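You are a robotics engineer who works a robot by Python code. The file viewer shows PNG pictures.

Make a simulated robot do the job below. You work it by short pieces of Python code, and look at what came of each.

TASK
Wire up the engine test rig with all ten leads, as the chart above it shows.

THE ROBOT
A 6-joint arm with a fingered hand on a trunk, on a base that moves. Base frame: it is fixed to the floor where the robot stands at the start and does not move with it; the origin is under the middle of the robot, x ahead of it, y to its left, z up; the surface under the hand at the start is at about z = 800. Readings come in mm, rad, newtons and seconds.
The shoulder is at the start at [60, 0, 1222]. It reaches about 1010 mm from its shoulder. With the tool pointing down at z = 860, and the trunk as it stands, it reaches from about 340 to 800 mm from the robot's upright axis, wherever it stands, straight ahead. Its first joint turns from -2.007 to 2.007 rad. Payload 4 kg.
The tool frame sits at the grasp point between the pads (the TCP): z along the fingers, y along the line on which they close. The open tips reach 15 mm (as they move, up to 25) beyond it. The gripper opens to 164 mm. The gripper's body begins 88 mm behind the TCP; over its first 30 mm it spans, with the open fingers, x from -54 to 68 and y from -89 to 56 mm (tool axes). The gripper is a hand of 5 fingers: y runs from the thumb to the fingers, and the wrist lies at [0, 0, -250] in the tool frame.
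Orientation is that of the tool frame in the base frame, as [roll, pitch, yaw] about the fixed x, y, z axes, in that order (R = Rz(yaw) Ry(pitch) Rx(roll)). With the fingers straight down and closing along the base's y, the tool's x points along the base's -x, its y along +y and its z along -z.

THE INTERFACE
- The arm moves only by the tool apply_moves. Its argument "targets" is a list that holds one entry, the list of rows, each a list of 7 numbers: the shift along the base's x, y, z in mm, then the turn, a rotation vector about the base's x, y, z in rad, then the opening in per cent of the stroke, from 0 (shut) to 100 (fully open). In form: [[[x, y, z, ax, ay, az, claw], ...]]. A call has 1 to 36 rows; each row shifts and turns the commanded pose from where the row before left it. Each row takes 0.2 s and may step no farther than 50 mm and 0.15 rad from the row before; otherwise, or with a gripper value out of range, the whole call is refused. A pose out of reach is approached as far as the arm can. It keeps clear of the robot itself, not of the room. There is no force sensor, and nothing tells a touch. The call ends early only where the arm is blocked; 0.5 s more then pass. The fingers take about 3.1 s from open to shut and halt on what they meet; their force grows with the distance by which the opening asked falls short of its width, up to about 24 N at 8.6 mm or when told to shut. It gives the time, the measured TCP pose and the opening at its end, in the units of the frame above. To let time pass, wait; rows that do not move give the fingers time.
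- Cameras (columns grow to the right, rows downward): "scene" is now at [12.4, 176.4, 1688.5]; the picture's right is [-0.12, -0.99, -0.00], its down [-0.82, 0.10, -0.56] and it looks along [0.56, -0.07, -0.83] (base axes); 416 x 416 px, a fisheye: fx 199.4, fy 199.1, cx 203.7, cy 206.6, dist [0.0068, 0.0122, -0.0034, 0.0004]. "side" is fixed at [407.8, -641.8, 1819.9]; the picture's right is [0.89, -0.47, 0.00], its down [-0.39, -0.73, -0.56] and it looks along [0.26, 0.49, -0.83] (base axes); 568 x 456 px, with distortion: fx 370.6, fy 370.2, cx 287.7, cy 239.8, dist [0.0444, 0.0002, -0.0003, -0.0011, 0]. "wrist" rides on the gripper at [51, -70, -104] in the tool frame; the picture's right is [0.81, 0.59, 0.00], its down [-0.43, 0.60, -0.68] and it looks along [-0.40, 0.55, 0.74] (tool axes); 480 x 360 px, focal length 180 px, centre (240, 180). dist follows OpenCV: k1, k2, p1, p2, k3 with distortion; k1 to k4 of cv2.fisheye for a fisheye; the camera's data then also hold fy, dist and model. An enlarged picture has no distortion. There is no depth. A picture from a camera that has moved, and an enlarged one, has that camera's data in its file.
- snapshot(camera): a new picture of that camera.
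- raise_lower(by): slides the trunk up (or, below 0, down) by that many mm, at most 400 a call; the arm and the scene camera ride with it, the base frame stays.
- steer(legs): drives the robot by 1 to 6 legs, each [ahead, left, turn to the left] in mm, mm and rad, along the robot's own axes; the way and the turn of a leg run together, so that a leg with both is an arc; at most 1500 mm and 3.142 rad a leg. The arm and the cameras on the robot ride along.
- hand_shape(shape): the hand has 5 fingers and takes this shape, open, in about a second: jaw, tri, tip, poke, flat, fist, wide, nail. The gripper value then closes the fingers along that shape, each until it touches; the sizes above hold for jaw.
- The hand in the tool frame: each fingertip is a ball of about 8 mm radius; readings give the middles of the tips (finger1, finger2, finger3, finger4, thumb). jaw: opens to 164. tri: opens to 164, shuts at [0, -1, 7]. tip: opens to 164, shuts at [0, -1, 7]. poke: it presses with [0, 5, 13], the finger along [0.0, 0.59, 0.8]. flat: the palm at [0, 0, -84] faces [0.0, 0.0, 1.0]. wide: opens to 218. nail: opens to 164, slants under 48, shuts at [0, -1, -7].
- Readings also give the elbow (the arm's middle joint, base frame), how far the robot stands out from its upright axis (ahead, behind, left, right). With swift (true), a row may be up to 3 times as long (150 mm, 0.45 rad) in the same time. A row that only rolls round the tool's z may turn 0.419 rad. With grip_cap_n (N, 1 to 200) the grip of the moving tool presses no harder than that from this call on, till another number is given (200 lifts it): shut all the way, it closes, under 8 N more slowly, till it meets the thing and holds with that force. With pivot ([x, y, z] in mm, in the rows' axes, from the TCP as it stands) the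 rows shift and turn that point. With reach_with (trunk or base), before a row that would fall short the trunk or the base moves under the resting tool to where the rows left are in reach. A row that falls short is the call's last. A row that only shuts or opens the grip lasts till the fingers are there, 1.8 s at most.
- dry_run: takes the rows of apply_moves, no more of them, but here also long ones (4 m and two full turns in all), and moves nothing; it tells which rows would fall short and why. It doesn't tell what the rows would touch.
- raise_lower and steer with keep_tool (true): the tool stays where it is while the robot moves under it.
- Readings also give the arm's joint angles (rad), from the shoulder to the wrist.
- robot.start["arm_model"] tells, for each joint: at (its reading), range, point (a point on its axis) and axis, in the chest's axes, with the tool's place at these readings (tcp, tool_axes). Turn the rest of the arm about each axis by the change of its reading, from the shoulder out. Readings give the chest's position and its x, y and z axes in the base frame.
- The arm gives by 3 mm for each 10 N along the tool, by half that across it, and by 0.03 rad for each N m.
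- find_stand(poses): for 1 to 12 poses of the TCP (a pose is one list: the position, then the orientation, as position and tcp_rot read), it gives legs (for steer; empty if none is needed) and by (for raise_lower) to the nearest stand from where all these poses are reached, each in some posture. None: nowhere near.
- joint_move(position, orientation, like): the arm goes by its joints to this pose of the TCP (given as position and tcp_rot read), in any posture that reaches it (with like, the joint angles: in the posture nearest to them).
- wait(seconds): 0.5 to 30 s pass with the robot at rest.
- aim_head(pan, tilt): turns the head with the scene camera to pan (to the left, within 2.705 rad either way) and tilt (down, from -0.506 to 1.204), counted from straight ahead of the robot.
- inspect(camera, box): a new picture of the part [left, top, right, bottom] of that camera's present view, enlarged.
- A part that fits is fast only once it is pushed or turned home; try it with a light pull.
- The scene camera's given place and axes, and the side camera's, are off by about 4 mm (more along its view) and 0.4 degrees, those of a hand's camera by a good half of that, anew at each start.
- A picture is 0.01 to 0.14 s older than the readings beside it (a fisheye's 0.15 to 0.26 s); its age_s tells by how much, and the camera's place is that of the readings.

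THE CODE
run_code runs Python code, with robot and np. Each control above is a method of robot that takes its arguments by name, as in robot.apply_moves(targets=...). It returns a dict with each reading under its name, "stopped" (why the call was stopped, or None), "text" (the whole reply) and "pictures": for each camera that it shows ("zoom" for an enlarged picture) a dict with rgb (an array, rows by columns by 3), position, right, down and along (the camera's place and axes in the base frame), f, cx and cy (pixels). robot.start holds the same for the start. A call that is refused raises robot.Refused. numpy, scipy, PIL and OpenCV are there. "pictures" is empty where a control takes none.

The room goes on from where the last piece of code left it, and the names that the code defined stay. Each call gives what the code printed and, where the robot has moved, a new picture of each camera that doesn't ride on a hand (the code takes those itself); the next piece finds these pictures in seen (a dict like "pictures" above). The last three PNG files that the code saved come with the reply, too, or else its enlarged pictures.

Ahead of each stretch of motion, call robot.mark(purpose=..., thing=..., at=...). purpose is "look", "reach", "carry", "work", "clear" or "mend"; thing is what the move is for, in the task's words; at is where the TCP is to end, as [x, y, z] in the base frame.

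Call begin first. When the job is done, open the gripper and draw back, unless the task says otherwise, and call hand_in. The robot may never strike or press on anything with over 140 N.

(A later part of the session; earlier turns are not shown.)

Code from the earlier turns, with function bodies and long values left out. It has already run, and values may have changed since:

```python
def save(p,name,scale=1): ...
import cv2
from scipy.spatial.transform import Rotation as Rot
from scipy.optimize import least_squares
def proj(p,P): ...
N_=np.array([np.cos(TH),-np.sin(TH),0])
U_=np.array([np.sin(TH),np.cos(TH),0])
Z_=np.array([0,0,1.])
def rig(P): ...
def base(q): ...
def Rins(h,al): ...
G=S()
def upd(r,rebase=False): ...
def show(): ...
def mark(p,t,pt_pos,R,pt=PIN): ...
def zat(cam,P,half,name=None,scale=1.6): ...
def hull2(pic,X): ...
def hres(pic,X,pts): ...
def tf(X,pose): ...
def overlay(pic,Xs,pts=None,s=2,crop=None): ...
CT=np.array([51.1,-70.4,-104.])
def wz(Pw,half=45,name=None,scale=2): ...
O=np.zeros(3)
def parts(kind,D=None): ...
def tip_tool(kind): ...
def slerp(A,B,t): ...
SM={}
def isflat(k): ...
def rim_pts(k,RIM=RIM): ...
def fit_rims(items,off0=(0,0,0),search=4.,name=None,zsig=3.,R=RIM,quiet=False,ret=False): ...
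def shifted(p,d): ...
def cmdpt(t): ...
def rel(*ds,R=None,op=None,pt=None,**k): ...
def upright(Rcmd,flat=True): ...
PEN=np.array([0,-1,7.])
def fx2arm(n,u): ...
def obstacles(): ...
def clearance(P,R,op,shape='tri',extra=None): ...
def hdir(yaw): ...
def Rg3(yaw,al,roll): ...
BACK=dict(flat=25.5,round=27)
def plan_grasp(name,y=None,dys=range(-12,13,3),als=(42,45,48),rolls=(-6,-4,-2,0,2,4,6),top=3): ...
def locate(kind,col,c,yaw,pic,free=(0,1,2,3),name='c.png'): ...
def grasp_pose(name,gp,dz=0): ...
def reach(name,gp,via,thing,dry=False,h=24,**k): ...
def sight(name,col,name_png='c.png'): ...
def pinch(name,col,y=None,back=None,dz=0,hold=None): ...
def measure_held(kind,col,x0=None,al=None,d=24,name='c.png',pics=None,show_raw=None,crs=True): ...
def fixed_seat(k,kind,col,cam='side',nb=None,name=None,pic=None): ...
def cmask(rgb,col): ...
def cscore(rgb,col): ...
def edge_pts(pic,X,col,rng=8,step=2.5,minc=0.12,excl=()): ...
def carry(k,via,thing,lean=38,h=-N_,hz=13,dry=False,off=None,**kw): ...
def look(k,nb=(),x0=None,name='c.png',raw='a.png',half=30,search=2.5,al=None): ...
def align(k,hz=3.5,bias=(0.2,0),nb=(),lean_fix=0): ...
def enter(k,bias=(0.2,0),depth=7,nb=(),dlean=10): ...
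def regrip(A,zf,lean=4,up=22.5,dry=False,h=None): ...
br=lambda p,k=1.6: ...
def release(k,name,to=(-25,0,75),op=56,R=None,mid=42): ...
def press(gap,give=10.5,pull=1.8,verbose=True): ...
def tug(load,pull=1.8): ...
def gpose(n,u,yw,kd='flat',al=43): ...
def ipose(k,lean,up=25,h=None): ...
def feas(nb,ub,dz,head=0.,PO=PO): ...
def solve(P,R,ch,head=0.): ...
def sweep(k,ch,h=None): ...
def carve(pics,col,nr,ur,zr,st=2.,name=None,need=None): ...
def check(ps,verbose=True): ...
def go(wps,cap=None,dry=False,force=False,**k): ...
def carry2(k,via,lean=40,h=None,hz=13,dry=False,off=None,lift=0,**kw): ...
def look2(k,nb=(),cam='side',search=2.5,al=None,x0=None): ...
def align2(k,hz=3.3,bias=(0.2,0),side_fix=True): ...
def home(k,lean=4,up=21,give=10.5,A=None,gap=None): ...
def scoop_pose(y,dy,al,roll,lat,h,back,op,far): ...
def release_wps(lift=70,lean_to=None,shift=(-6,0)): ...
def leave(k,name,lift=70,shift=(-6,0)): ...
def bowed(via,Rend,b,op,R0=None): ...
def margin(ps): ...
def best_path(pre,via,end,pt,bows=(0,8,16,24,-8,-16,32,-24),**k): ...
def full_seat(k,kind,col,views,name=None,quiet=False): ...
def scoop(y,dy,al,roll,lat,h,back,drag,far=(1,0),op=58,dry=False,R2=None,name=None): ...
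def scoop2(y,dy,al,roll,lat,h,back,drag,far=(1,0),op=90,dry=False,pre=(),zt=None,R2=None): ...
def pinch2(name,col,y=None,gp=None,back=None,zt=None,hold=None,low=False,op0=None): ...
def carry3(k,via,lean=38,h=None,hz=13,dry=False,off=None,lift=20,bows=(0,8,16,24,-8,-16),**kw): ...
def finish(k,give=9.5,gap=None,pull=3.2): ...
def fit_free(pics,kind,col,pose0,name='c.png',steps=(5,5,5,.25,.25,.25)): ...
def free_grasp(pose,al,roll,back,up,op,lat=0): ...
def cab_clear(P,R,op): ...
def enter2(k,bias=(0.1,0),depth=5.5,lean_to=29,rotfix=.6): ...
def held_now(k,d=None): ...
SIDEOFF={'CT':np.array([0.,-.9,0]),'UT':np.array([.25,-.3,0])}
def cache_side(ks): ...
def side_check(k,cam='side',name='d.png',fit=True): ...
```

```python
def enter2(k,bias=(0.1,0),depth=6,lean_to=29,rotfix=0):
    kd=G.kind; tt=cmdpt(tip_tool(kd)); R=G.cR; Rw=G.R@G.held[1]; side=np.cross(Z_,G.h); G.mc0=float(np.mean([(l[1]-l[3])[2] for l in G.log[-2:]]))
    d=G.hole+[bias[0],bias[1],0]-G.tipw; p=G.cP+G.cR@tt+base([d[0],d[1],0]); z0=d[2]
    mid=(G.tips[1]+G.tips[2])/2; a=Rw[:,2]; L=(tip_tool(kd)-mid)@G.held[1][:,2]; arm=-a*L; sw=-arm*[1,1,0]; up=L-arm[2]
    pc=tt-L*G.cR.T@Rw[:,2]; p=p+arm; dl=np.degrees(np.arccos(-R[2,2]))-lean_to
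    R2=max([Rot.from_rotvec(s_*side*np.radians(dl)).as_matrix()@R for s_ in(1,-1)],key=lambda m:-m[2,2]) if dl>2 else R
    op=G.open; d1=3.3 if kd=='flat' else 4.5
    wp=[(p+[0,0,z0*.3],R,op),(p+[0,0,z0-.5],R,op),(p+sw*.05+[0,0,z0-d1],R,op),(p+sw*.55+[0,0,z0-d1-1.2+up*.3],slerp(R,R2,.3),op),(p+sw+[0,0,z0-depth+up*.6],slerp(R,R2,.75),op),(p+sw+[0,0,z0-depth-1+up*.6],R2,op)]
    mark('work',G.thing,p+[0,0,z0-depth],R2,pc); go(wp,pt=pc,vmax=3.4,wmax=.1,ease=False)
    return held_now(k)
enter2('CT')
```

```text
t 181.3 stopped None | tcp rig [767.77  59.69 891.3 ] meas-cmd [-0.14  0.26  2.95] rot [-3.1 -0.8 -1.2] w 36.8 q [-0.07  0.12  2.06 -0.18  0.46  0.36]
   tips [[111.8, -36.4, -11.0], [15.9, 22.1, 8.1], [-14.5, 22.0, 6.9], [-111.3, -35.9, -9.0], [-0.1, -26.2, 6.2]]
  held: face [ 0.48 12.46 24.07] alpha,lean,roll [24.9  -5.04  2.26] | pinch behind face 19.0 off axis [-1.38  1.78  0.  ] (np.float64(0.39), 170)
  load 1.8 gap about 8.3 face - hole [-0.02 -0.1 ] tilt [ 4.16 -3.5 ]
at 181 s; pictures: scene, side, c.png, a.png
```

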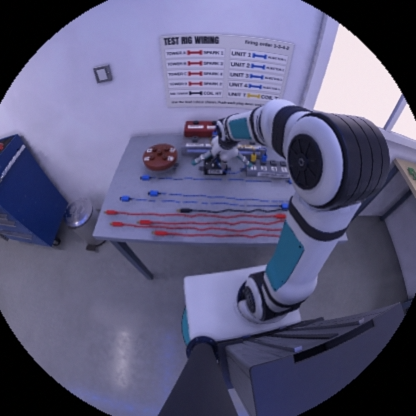

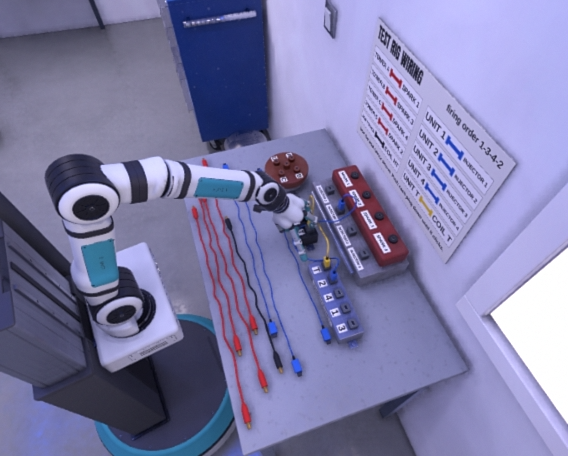

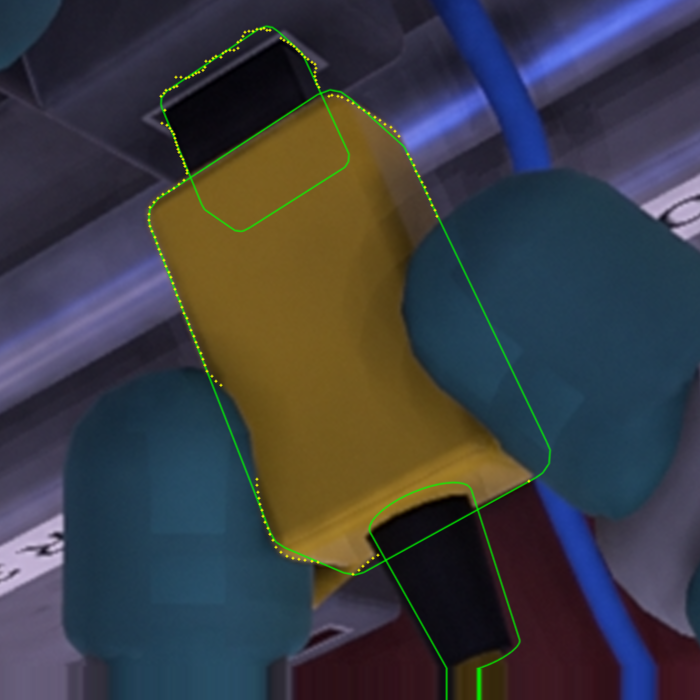

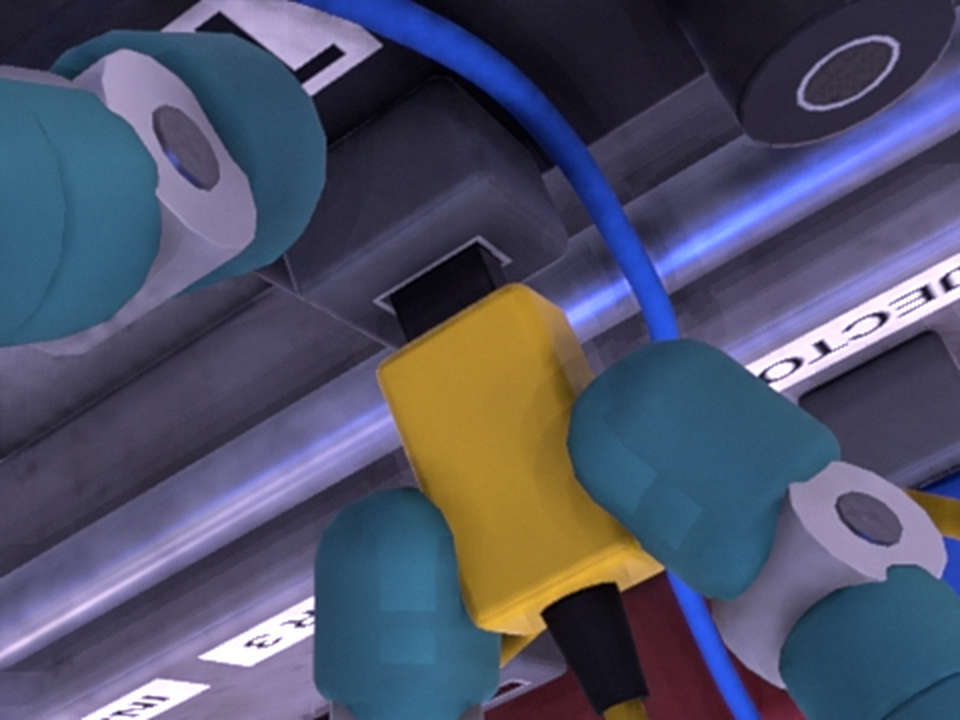

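```python
def tighten(op,dn,du=0,dz=0,cap=8,n=2,hold=2):
    p=G.cP; o0=G.open; wp=[(p+base([dn,du,dz])*(i+1)/n,G.cR,o0+(op-o0)*(i+1)/n) for i in range(n)]
    rows=[[*map(float,base([dn,du,dz])/n),0,0,0,float(w[2]/1.64)] for w in wp]+[[0,0,0,0,0,0,float(op/1.64)]]*hold
    r=robot.apply_moves(targets=[rows],grip_cap_n=cap); G.cP=wp[-1][0]; G.open=op; upd(r); show()
tighten(28,4.3,-.5,0,cap=8); held_now('CT',d=19)
```

```text
t 182.6 stopped None | tcp rig [772.02  59.04 889.6 ] meas-cmd [-0.19  0.11  1.25] rot [-1.2  3.2 -2. ] w 33.1 q [-0.07  0.13  2.05 -0.17  0.47  0.35]
   tips [[98.4, -31.9, 0.7], [15.2, 15.7, 4.9], [-14.8, 16.3, 5.2], [-98.9, -32.6, -0.5], [0.1, -17.1, 2.5]]
  held: face [ 1.56  7.96 19.28] alpha,lean,roll [23.96 -3.07  4.69] | pinch behind face 16.2 off axis [-2.1   1.74  0.  ] (np.float64(0.41), 162)
  load 0.1 gap about 8.5 face - hole [-2.04  0.36] tilt [ 4.85 -1.4 ]
at 183 s; pictures: scene, side, c.png, a.png
```

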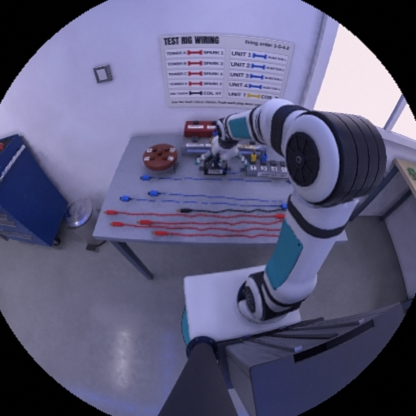

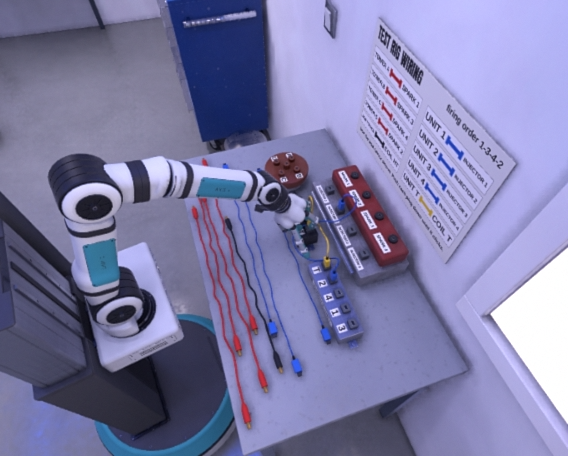

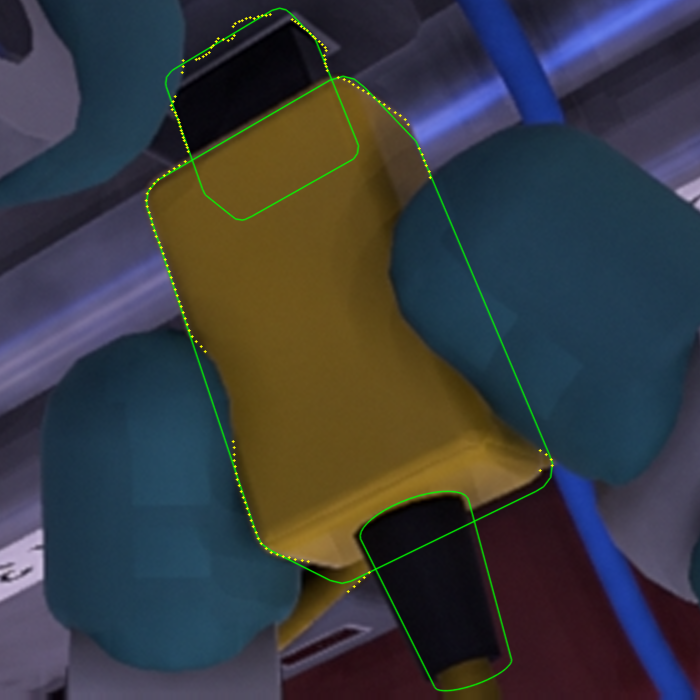

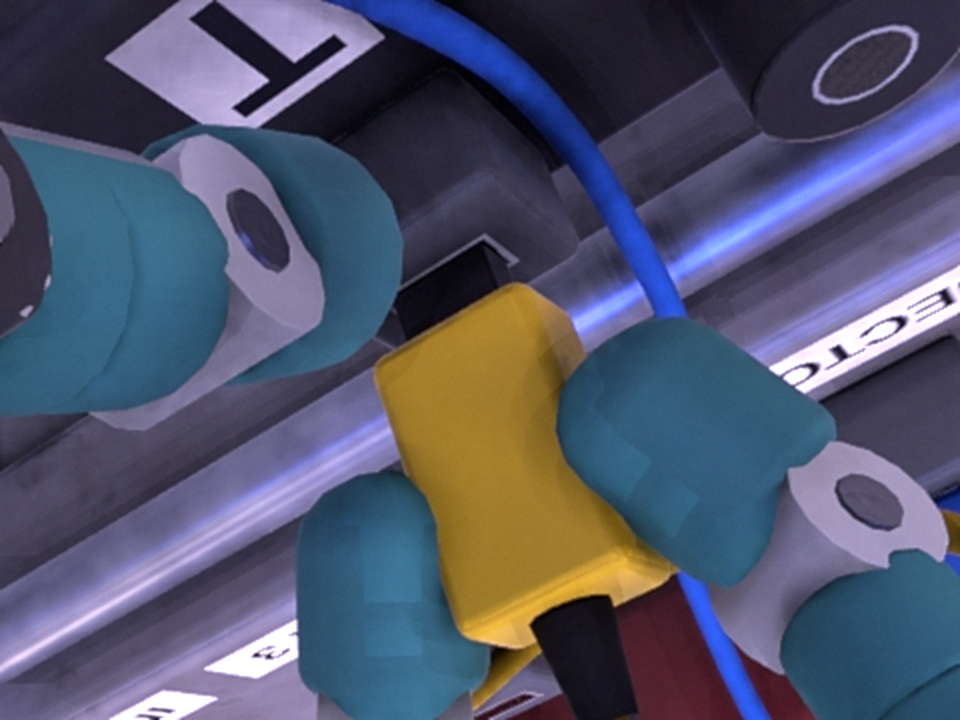

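```python
zat('side',base(SM['CT']+[0,0,15]),13,'d.png')
tighten(28,.8,0,-7,cap=10,n=3,hold=0); held_now('CT',d=16); zat('side',base(SM['CT']+[0,0,15]),13,'c.png');
```

```text
t 183.8 stopped None | tcp rig [772.76  57.53 881.7 ] meas-cmd [-0.25 -1.39  0.35] rot [-4.2  5.2 -1. ] w 27.8 q [-0.07  0.14  2.06 -0.18  0.45  0.36]
   tips [[106.1, -33.8, -4.9], [16.0, 16.8, 6.5], [-14.5, 18.1, 7.3], [-106.1, -34.7, -4.5], [0.6, -21.1, 5.9]]
  held: face [ 1.12 12.39 16.92] alpha,lean,roll [34.56  0.7  -0.53] | pinch behind face 11.1 off axis [-0.22 -1.52 -0.  ] (np.float64(0.39), 166)
  load -0.8 gap about 4.8 face - hole [ 1.49 -0.18] tilt [-5.91  2.04]
at 184 s; pictures: scene, side, d.png, a.png, c.png
```

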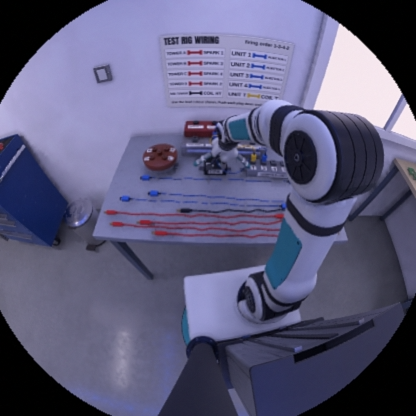

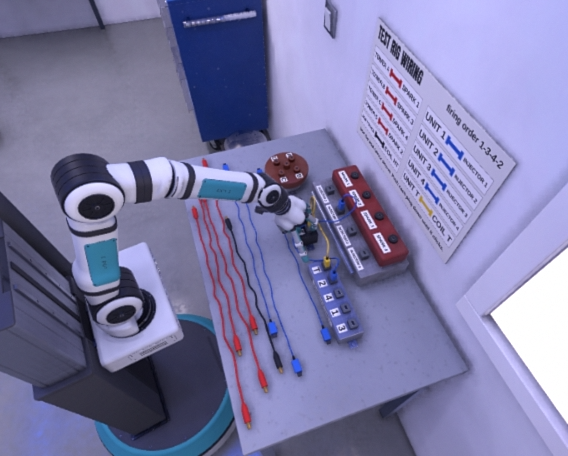

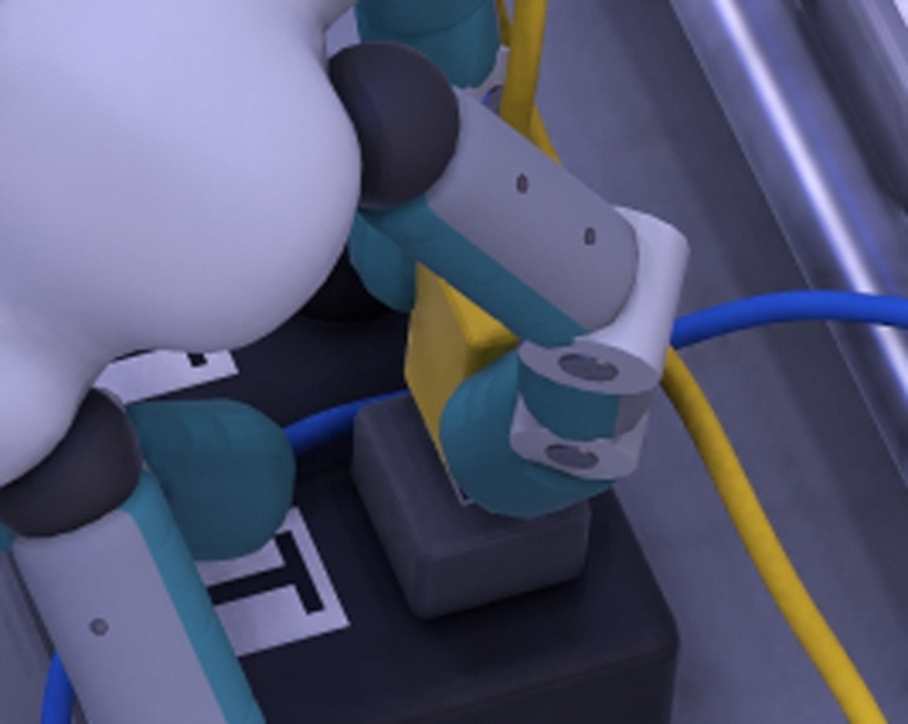

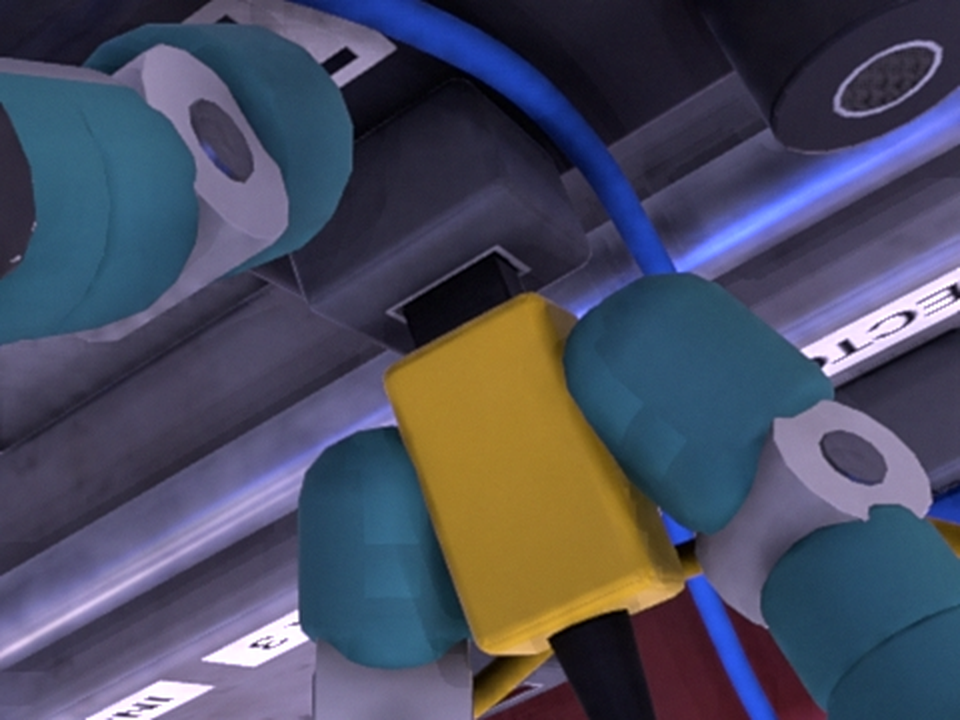

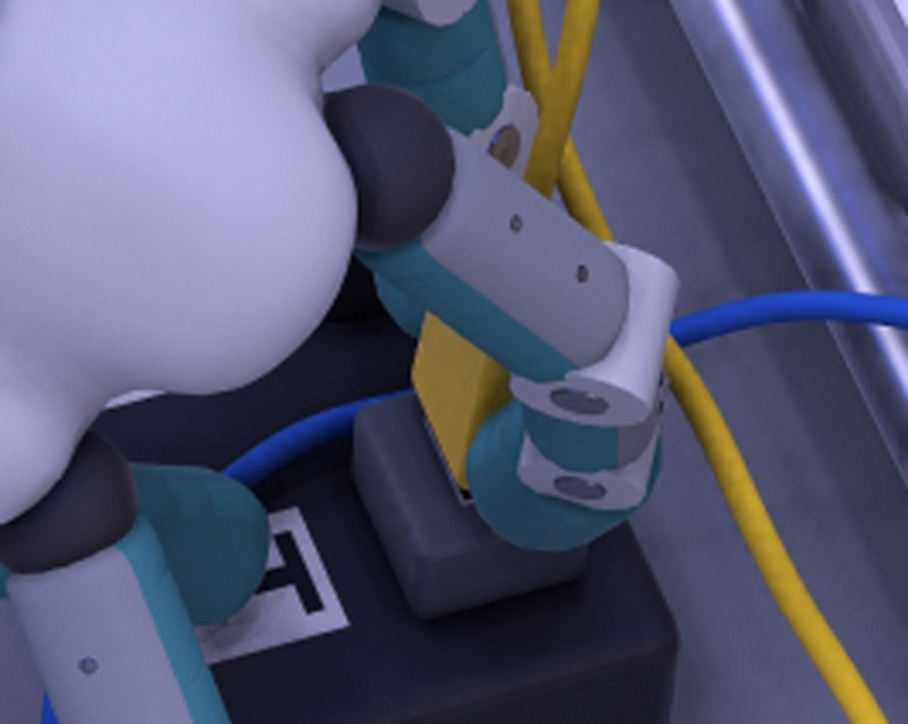

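```python
pc=(G.tips[1]+G.tips[2])/2; pc[0]=0; p=G.cP+G.cR@pc; print(rig(p),G.hole)
R=Rins(-N_,4); tg=base([G.hole[0]+.4,rig(p)[1]+.6,rig(p)[2]-.8])
go([((p+tg)/2,slerp(G.cR,R,.5),28),(tg,R,28)],pt=pc,wmax=.085,ease=False)
held_now('CT',d=11); zat('side',base(SM['CT']+[0,0,25]),25,'b.png');
```

```text
[791.62  59.13 883.77] [790.49  60.7  866.86]
t 185.7 stopped None | tcp rig [773.05  60.21 890.2 ] meas-cmd [0.05 0.47 1.57] rot [ 0.   4.2 -0.1] w 28.1 q [-0.04  0.36  1.66 -0.01  1.06  0.2 ]
   tips [[113.1, -36.7, -10.4], [14.3, 19.4, 6.6], [-14.3, 18.8, 7.4], [-112.9, -36.8, -11.3], [0.7, -22.4, 6.3]]
  held: face [ 0.33 18.14 16.86] alpha,lean,roll [ 8.09 -0.57  0.51] | pinch behind face 9.9 off axis [-0.43 -0.43 -0.  ] (np.float64(0.25), 142)
  load 0.4 gap about 6.5 face - hole [ 1.72 -0.64] tilt [-4.33 -0.57]
at 186 s; pictures: scene, side, c.png, a.png, b.png
```

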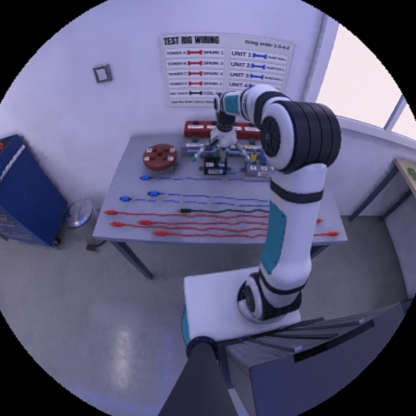

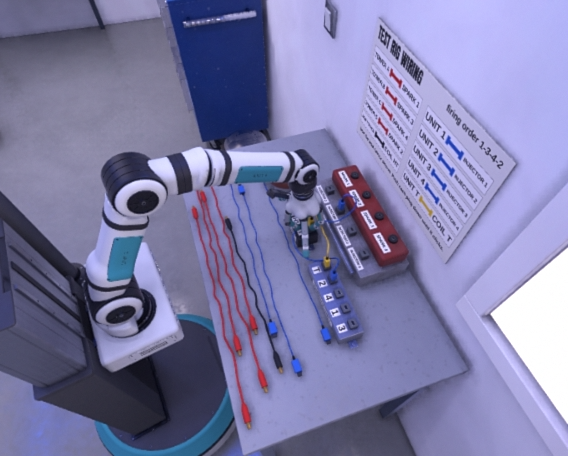

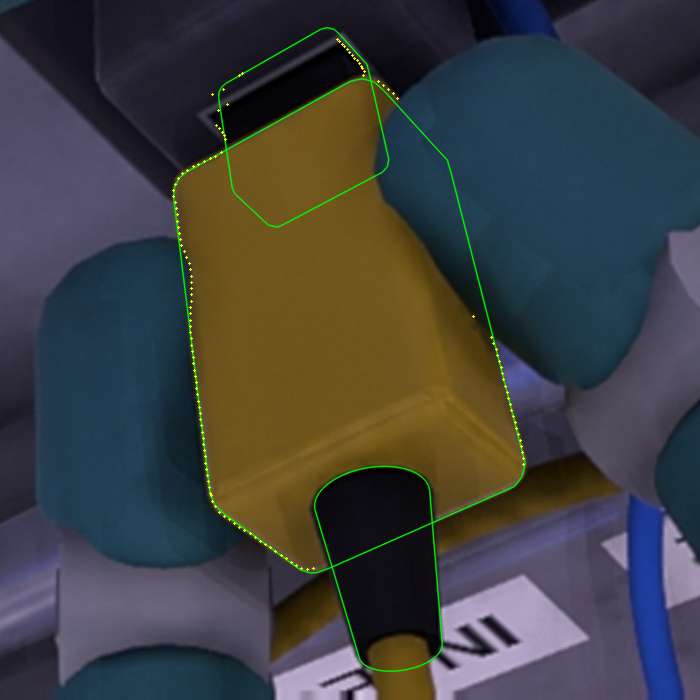

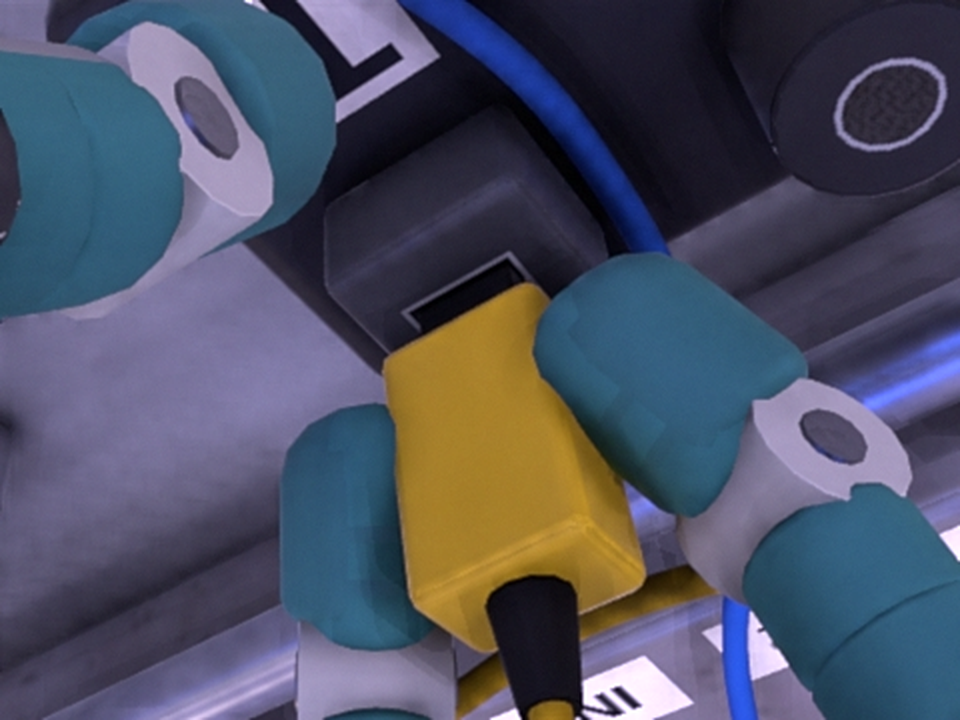

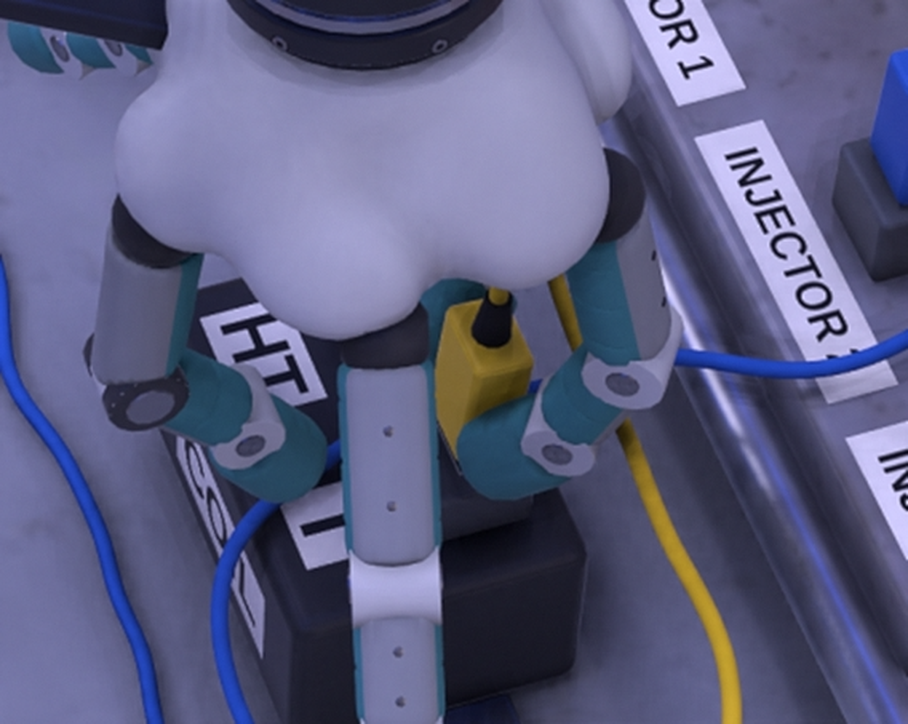

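```python
tighten(0,8.8,0,-1.5,cap=10,n=4,hold=3)
save(br(wz(base(G.hole+[0,0,10]),45),1.5),'a.png',2); zat('side',base(SM['CT']+[0,0,25]),25,'b.png');
```

```text
t 187.7 stopped None | tcp rig [782.54  59.06 888.2 ] meas-cmd [ 0.74 -0.68  1.07] rot [ 0.   4.2 -0.1] w 21.1 q [-0.04  0.39  1.63 -0.01  1.06  0.2 ]
   tips [[94.7, -31.4, 3.4], [15.3, 9.7, 4.2], [-15.7, 10.1, 4.6], [-94.1, -31.0, 2.9], [0.5, -8.4, 1.2]]
at 188 s; pictures: scene, side, a.png, b.png
```

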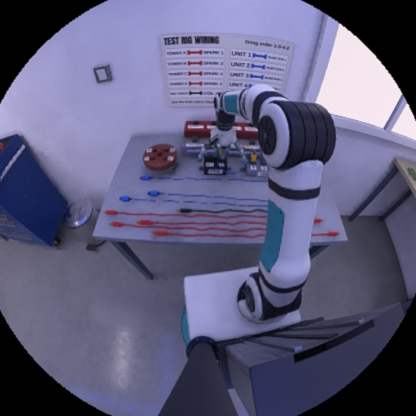

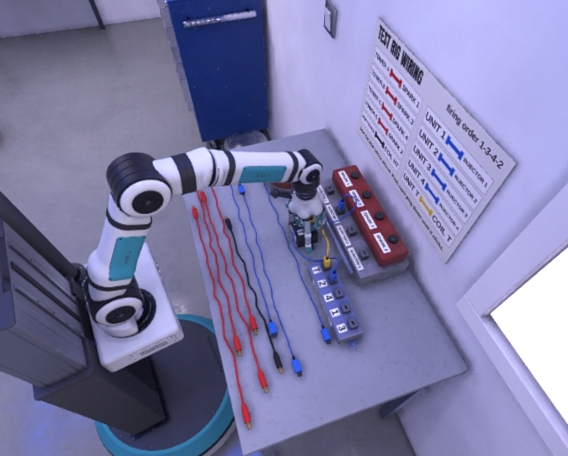

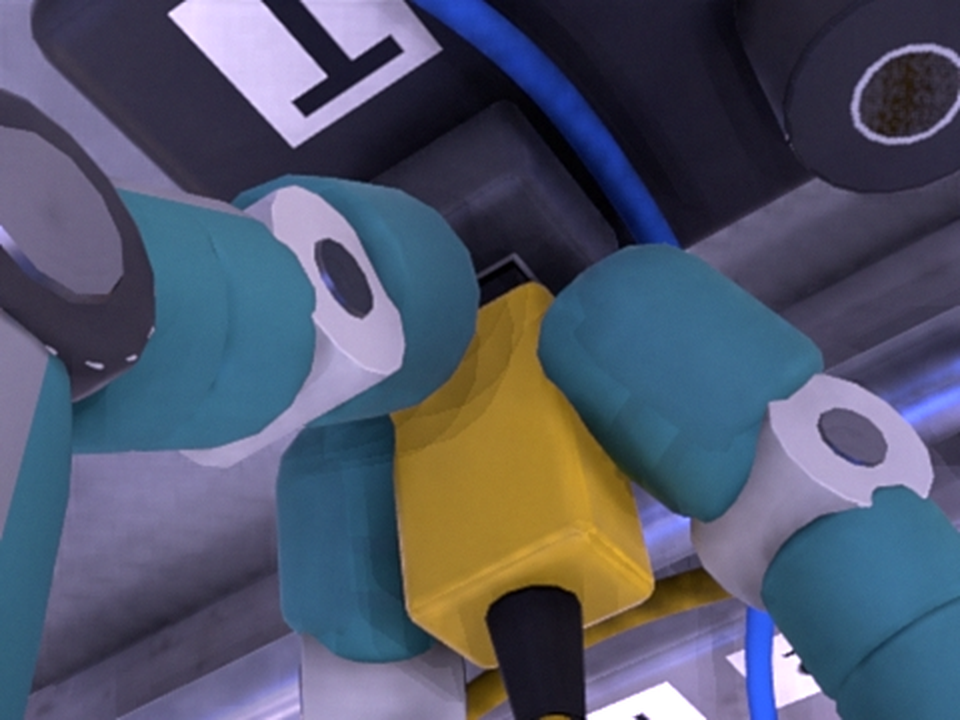

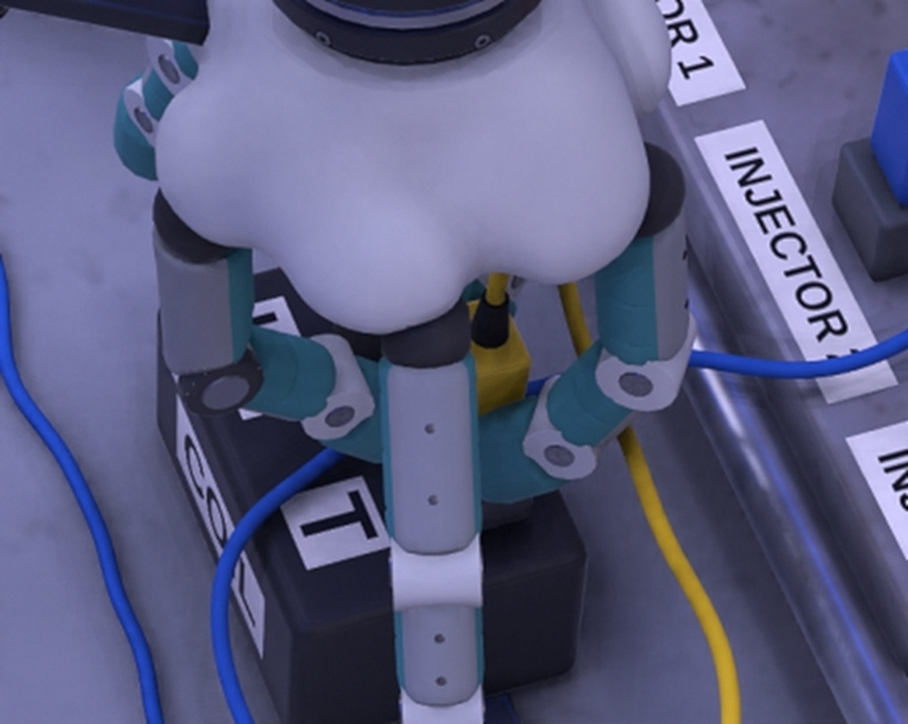

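```python
tighten(0,-.8,0,-10,cap=16,n=3,hold=0)
save(br(wz(base(G.hole+[0,0,10]),45),1.5),'a.png',2); zat('side',base(SM['CT']+[0,0,25]),25,'b.png');
```

```text
t 191.3 stopped None | tcp rig [782.09  59.39 882.2 ] meas-cmd [ 1.08 -0.34  5.07] rot [ 2.   0.2 -1.1] w 16.9 q [-0.04  0.39  1.64 -0.01  1.04  0.2 ]
   tips [[88.8, -29.3, 4.8], [12.7, 6.4, 3.7], [-13.8, 5.7, 4.0], [-88.7, -28.5, 5.0], [-0.4, -2.5, -1.5]]
at 191 s; pictures: scene, side, a.png, b.png
```

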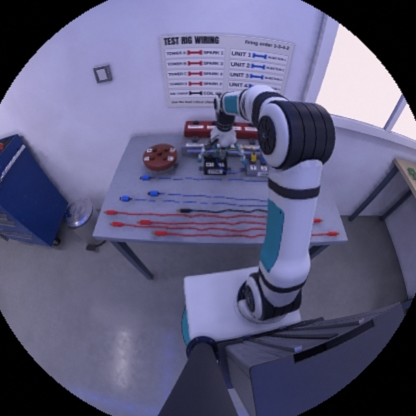

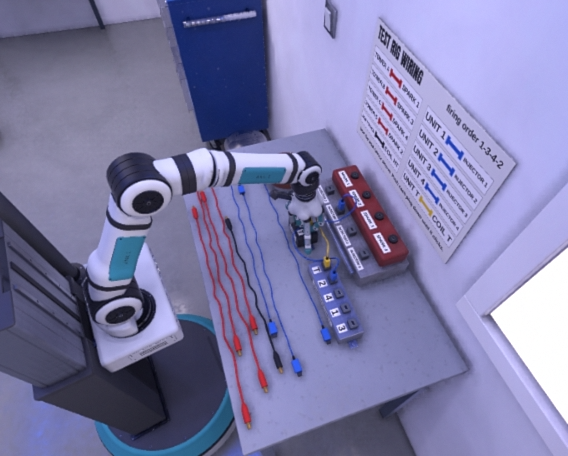

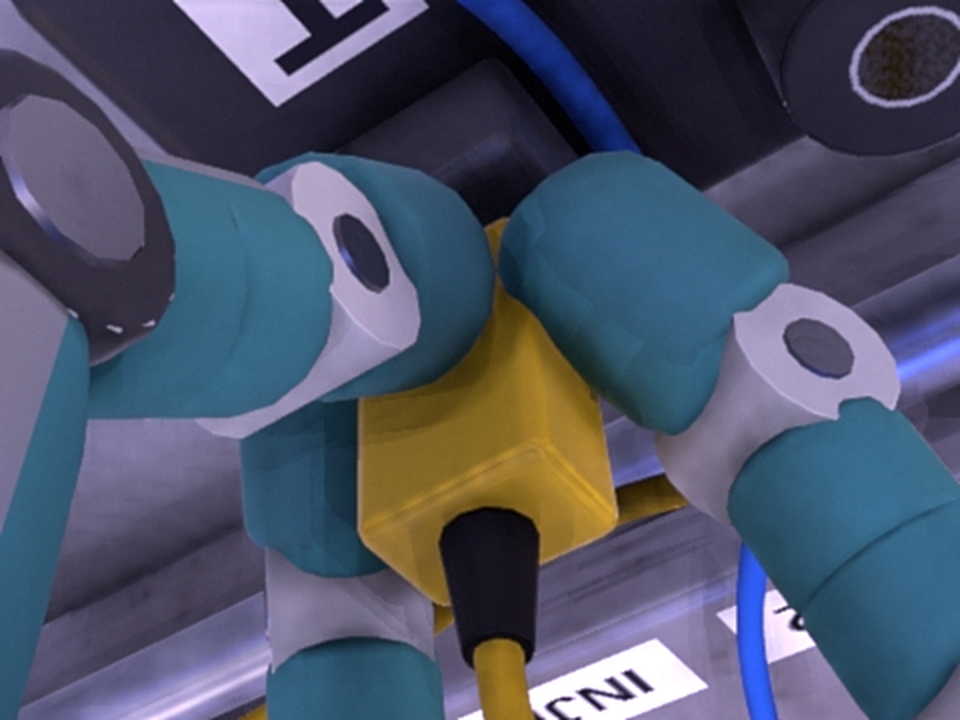

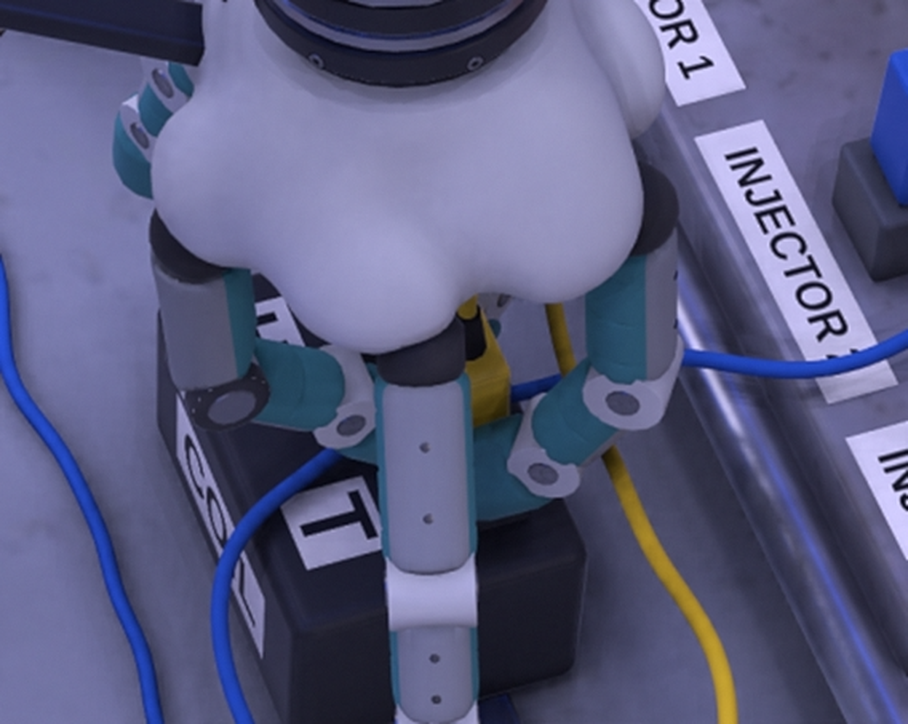

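```python
A1=wz(base(G.hole+[0,0,6]),34)
tighten(0,1.5,0,-5,cap=16,n=2,hold=0); load=(G.P-G.cP)[2]-G.mc0; A2=wz(base(G.hole+[0,0,6-5]),34)
tug(load,3.0); A3=wz(base(G.hole+[0,0,8]),34)
save(np.hstack([br(A1),br(A2),br(A3)]),'a.png',1.3); zat('side',base(SM['CT']+[0,0,25]),25,'b.png');
```

```text
t 192.0 stopped None | tcp rig [783.14  59.76 879.  ] meas-cmd [0.64 0.02 6.87] rot [ 0.  -1.8  0.9] w 17.0 q [-0.04  0.4   1.64 -0.01  1.03  0.2 ]
   tips [[88.8, -29.3, 4.8], [12.7, 6.4, 3.7], [-15.3, 6.1, 3.4], [-88.7, -28.5, 5.0], [-0.4, -2.5, -1.5]]
t 192.6 stopped None | tcp rig [784.34  59.84 880.6 ] meas-cmd [ 1.84  0.11 -0.2 ] rot [-3.   0.2 -0.1] w 16.2 q [-0.04  0.39  1.64 -0.02  1.04  0.2 ]
   tips [[88.8, -29.3, 4.8], [14.3, 7.8, 4.4], [-14.8, 5.3, 5.0], [-88.7, -28.5, 5.0], [-0.4, -2.5, -1.5]]
  came up 1.6
at 193 s; pictures: scene, side, a.png, b.png
```

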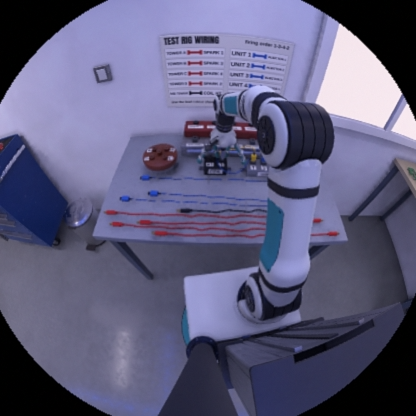

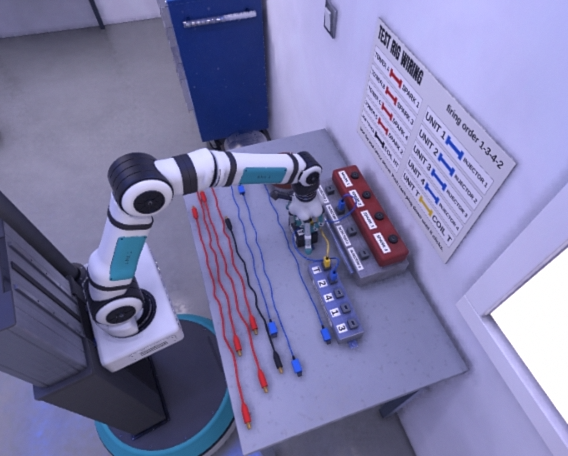

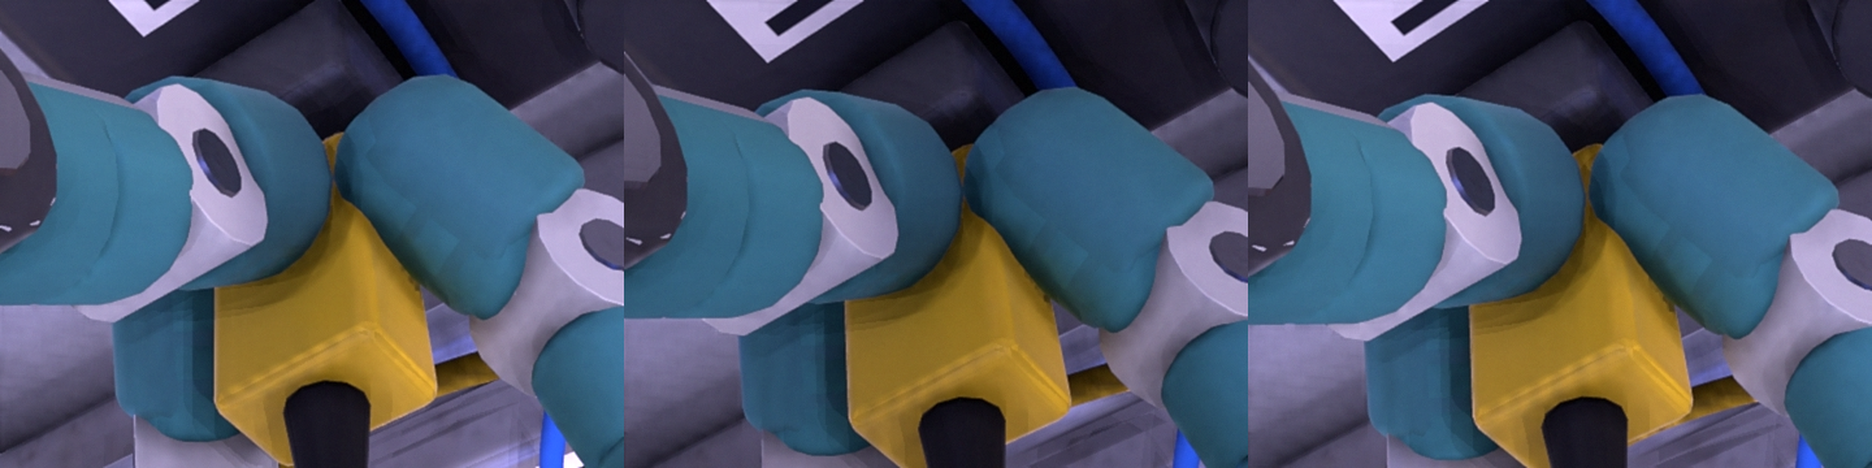

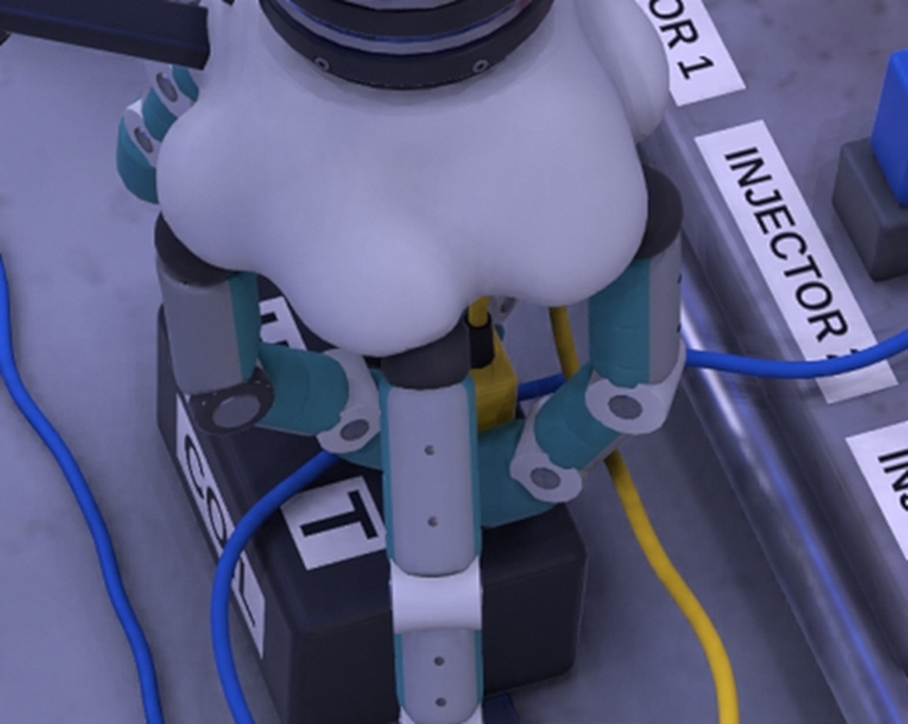

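```python
pw=wz(base(G.hole+[0,0,16]),42)
oh=fit_rims([(wz(base(SM['HT']+G.off),30),'HT')],off0=G.off,search=3,zsig=.05); print(G.off,G.hole)
im=full_seat('CT','flat','yellow',[(shifted(pw,-(G.hole-SM['CT'])),())],name='c.png')
pose=measure_held('flat','yellow',x0=[0,9,14,4,0,0],crs=True,name='b.png'); print(rig(pose[0])-G.hole+[0,0,(G.P-G.cP)[2]-G.mc0])
```

```text
rims: shift [-0.22 -5.23  7.26] res 0.7 [('HT', 40)]
[-3.01 -4.3   7.26] [790.49  60.7  866.86]
   CT gap 2.4 n 0.1 u -0.0 tilts 1.2 -0.1 yaw -2.3 0.16 [166]
  held: face [ 1.03  7.09 12.15] alpha,lean,roll [5.58 0.33 2.01] | pinch behind face 7.4 off axis [-1.28 -1.22 -0.  ] (np.float64(0.16), 111)
[-0.07  0.03  0.92]
at 193 s; pictures: c.png, b.png
```

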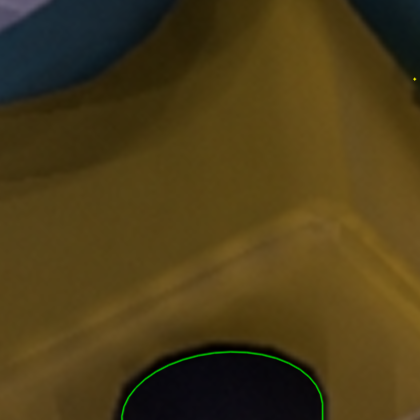

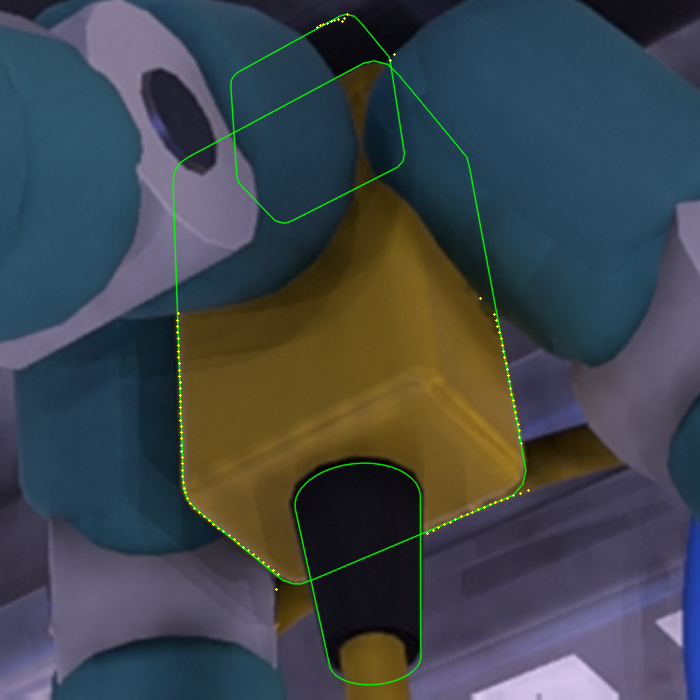

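```python
R=Rins(-N_,4); tg=base([G.hole[0],G.hole[1]-.5,G.hole[2]+1.5+20]); p=G.cP+G.cR@PEN
mark('work',G.thing,tg,R,PEN)
go([(p+[0,0,-1],R,14),(p+[0,0,-1],R,30),(p*.6+tg*.4,R,40),(tg,R,32),(tg,R,20),(tg,R,4)],pt=PEN,vmax=9,omax=10.5,ease=False,cap=200)
G.A1=wz(base(G.hole+[0,0,6]),34); print(G.w)
if abs(G.tips[4][1])>8 and G.w>12: finish('CT',give=10,gap=1.5)
zat('side',base(SM['CT']+[0,0,25]),25,'b.png');
```

```text
t 197.0 stopped None | tcp rig [793.1   59.49 895.8 ] meas-cmd [ 2.1  -0.72  0.39] rot [-3.   0.2 -0.1] w 24.5 q [-0.04  0.4   1.59 -0.02  1.09  0.2 ]
   tips [[101.0, -32.5, -0.3], [6.4, 12.1, 4.1], [-8.3, 12.1, 2.7], [-98.1, -32.0, 1.0], [0.6, -12.5, 2.0]]
24.5
t 197.7 stopped None | tcp rig [790.77  61.45 892.6 ] meas-cmd [-0.23  1.25  8.69] rot [ 1.  -6.8 -0.1] w 24.9 q [-0.04  0.4   1.59 -0.02  1.07  0.2 ]
   tips [[101.0, -32.5, -0.3], [6.4, 12.1, 4.1], [-6.8, 12.8, 3.1], [-98.1, -32.0, 1.0], [0.6, -12.5, 2.0]]
  went down 3.2, give 8.7
t 198.3 stopped None | tcp rig [791.45  60.34 894.6 ] meas-cmd [ 0.45  0.14 -0.  ] rot [-4.   3.2 -0.1] w 24.5 q [-0.04  0.4   1.59 -0.02  1.09  0.2 ]
   tips [[101.0, -32.5, -0.3], [6.4, 12.1, 4.1], [-6.8, 12.8, 3.1], [-98.1, -32.0, 1.0], [0.6, -12.5, 2.0]]
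  came up 2.0
at 198 s; pictures: scene, side, a.png, b.png
```

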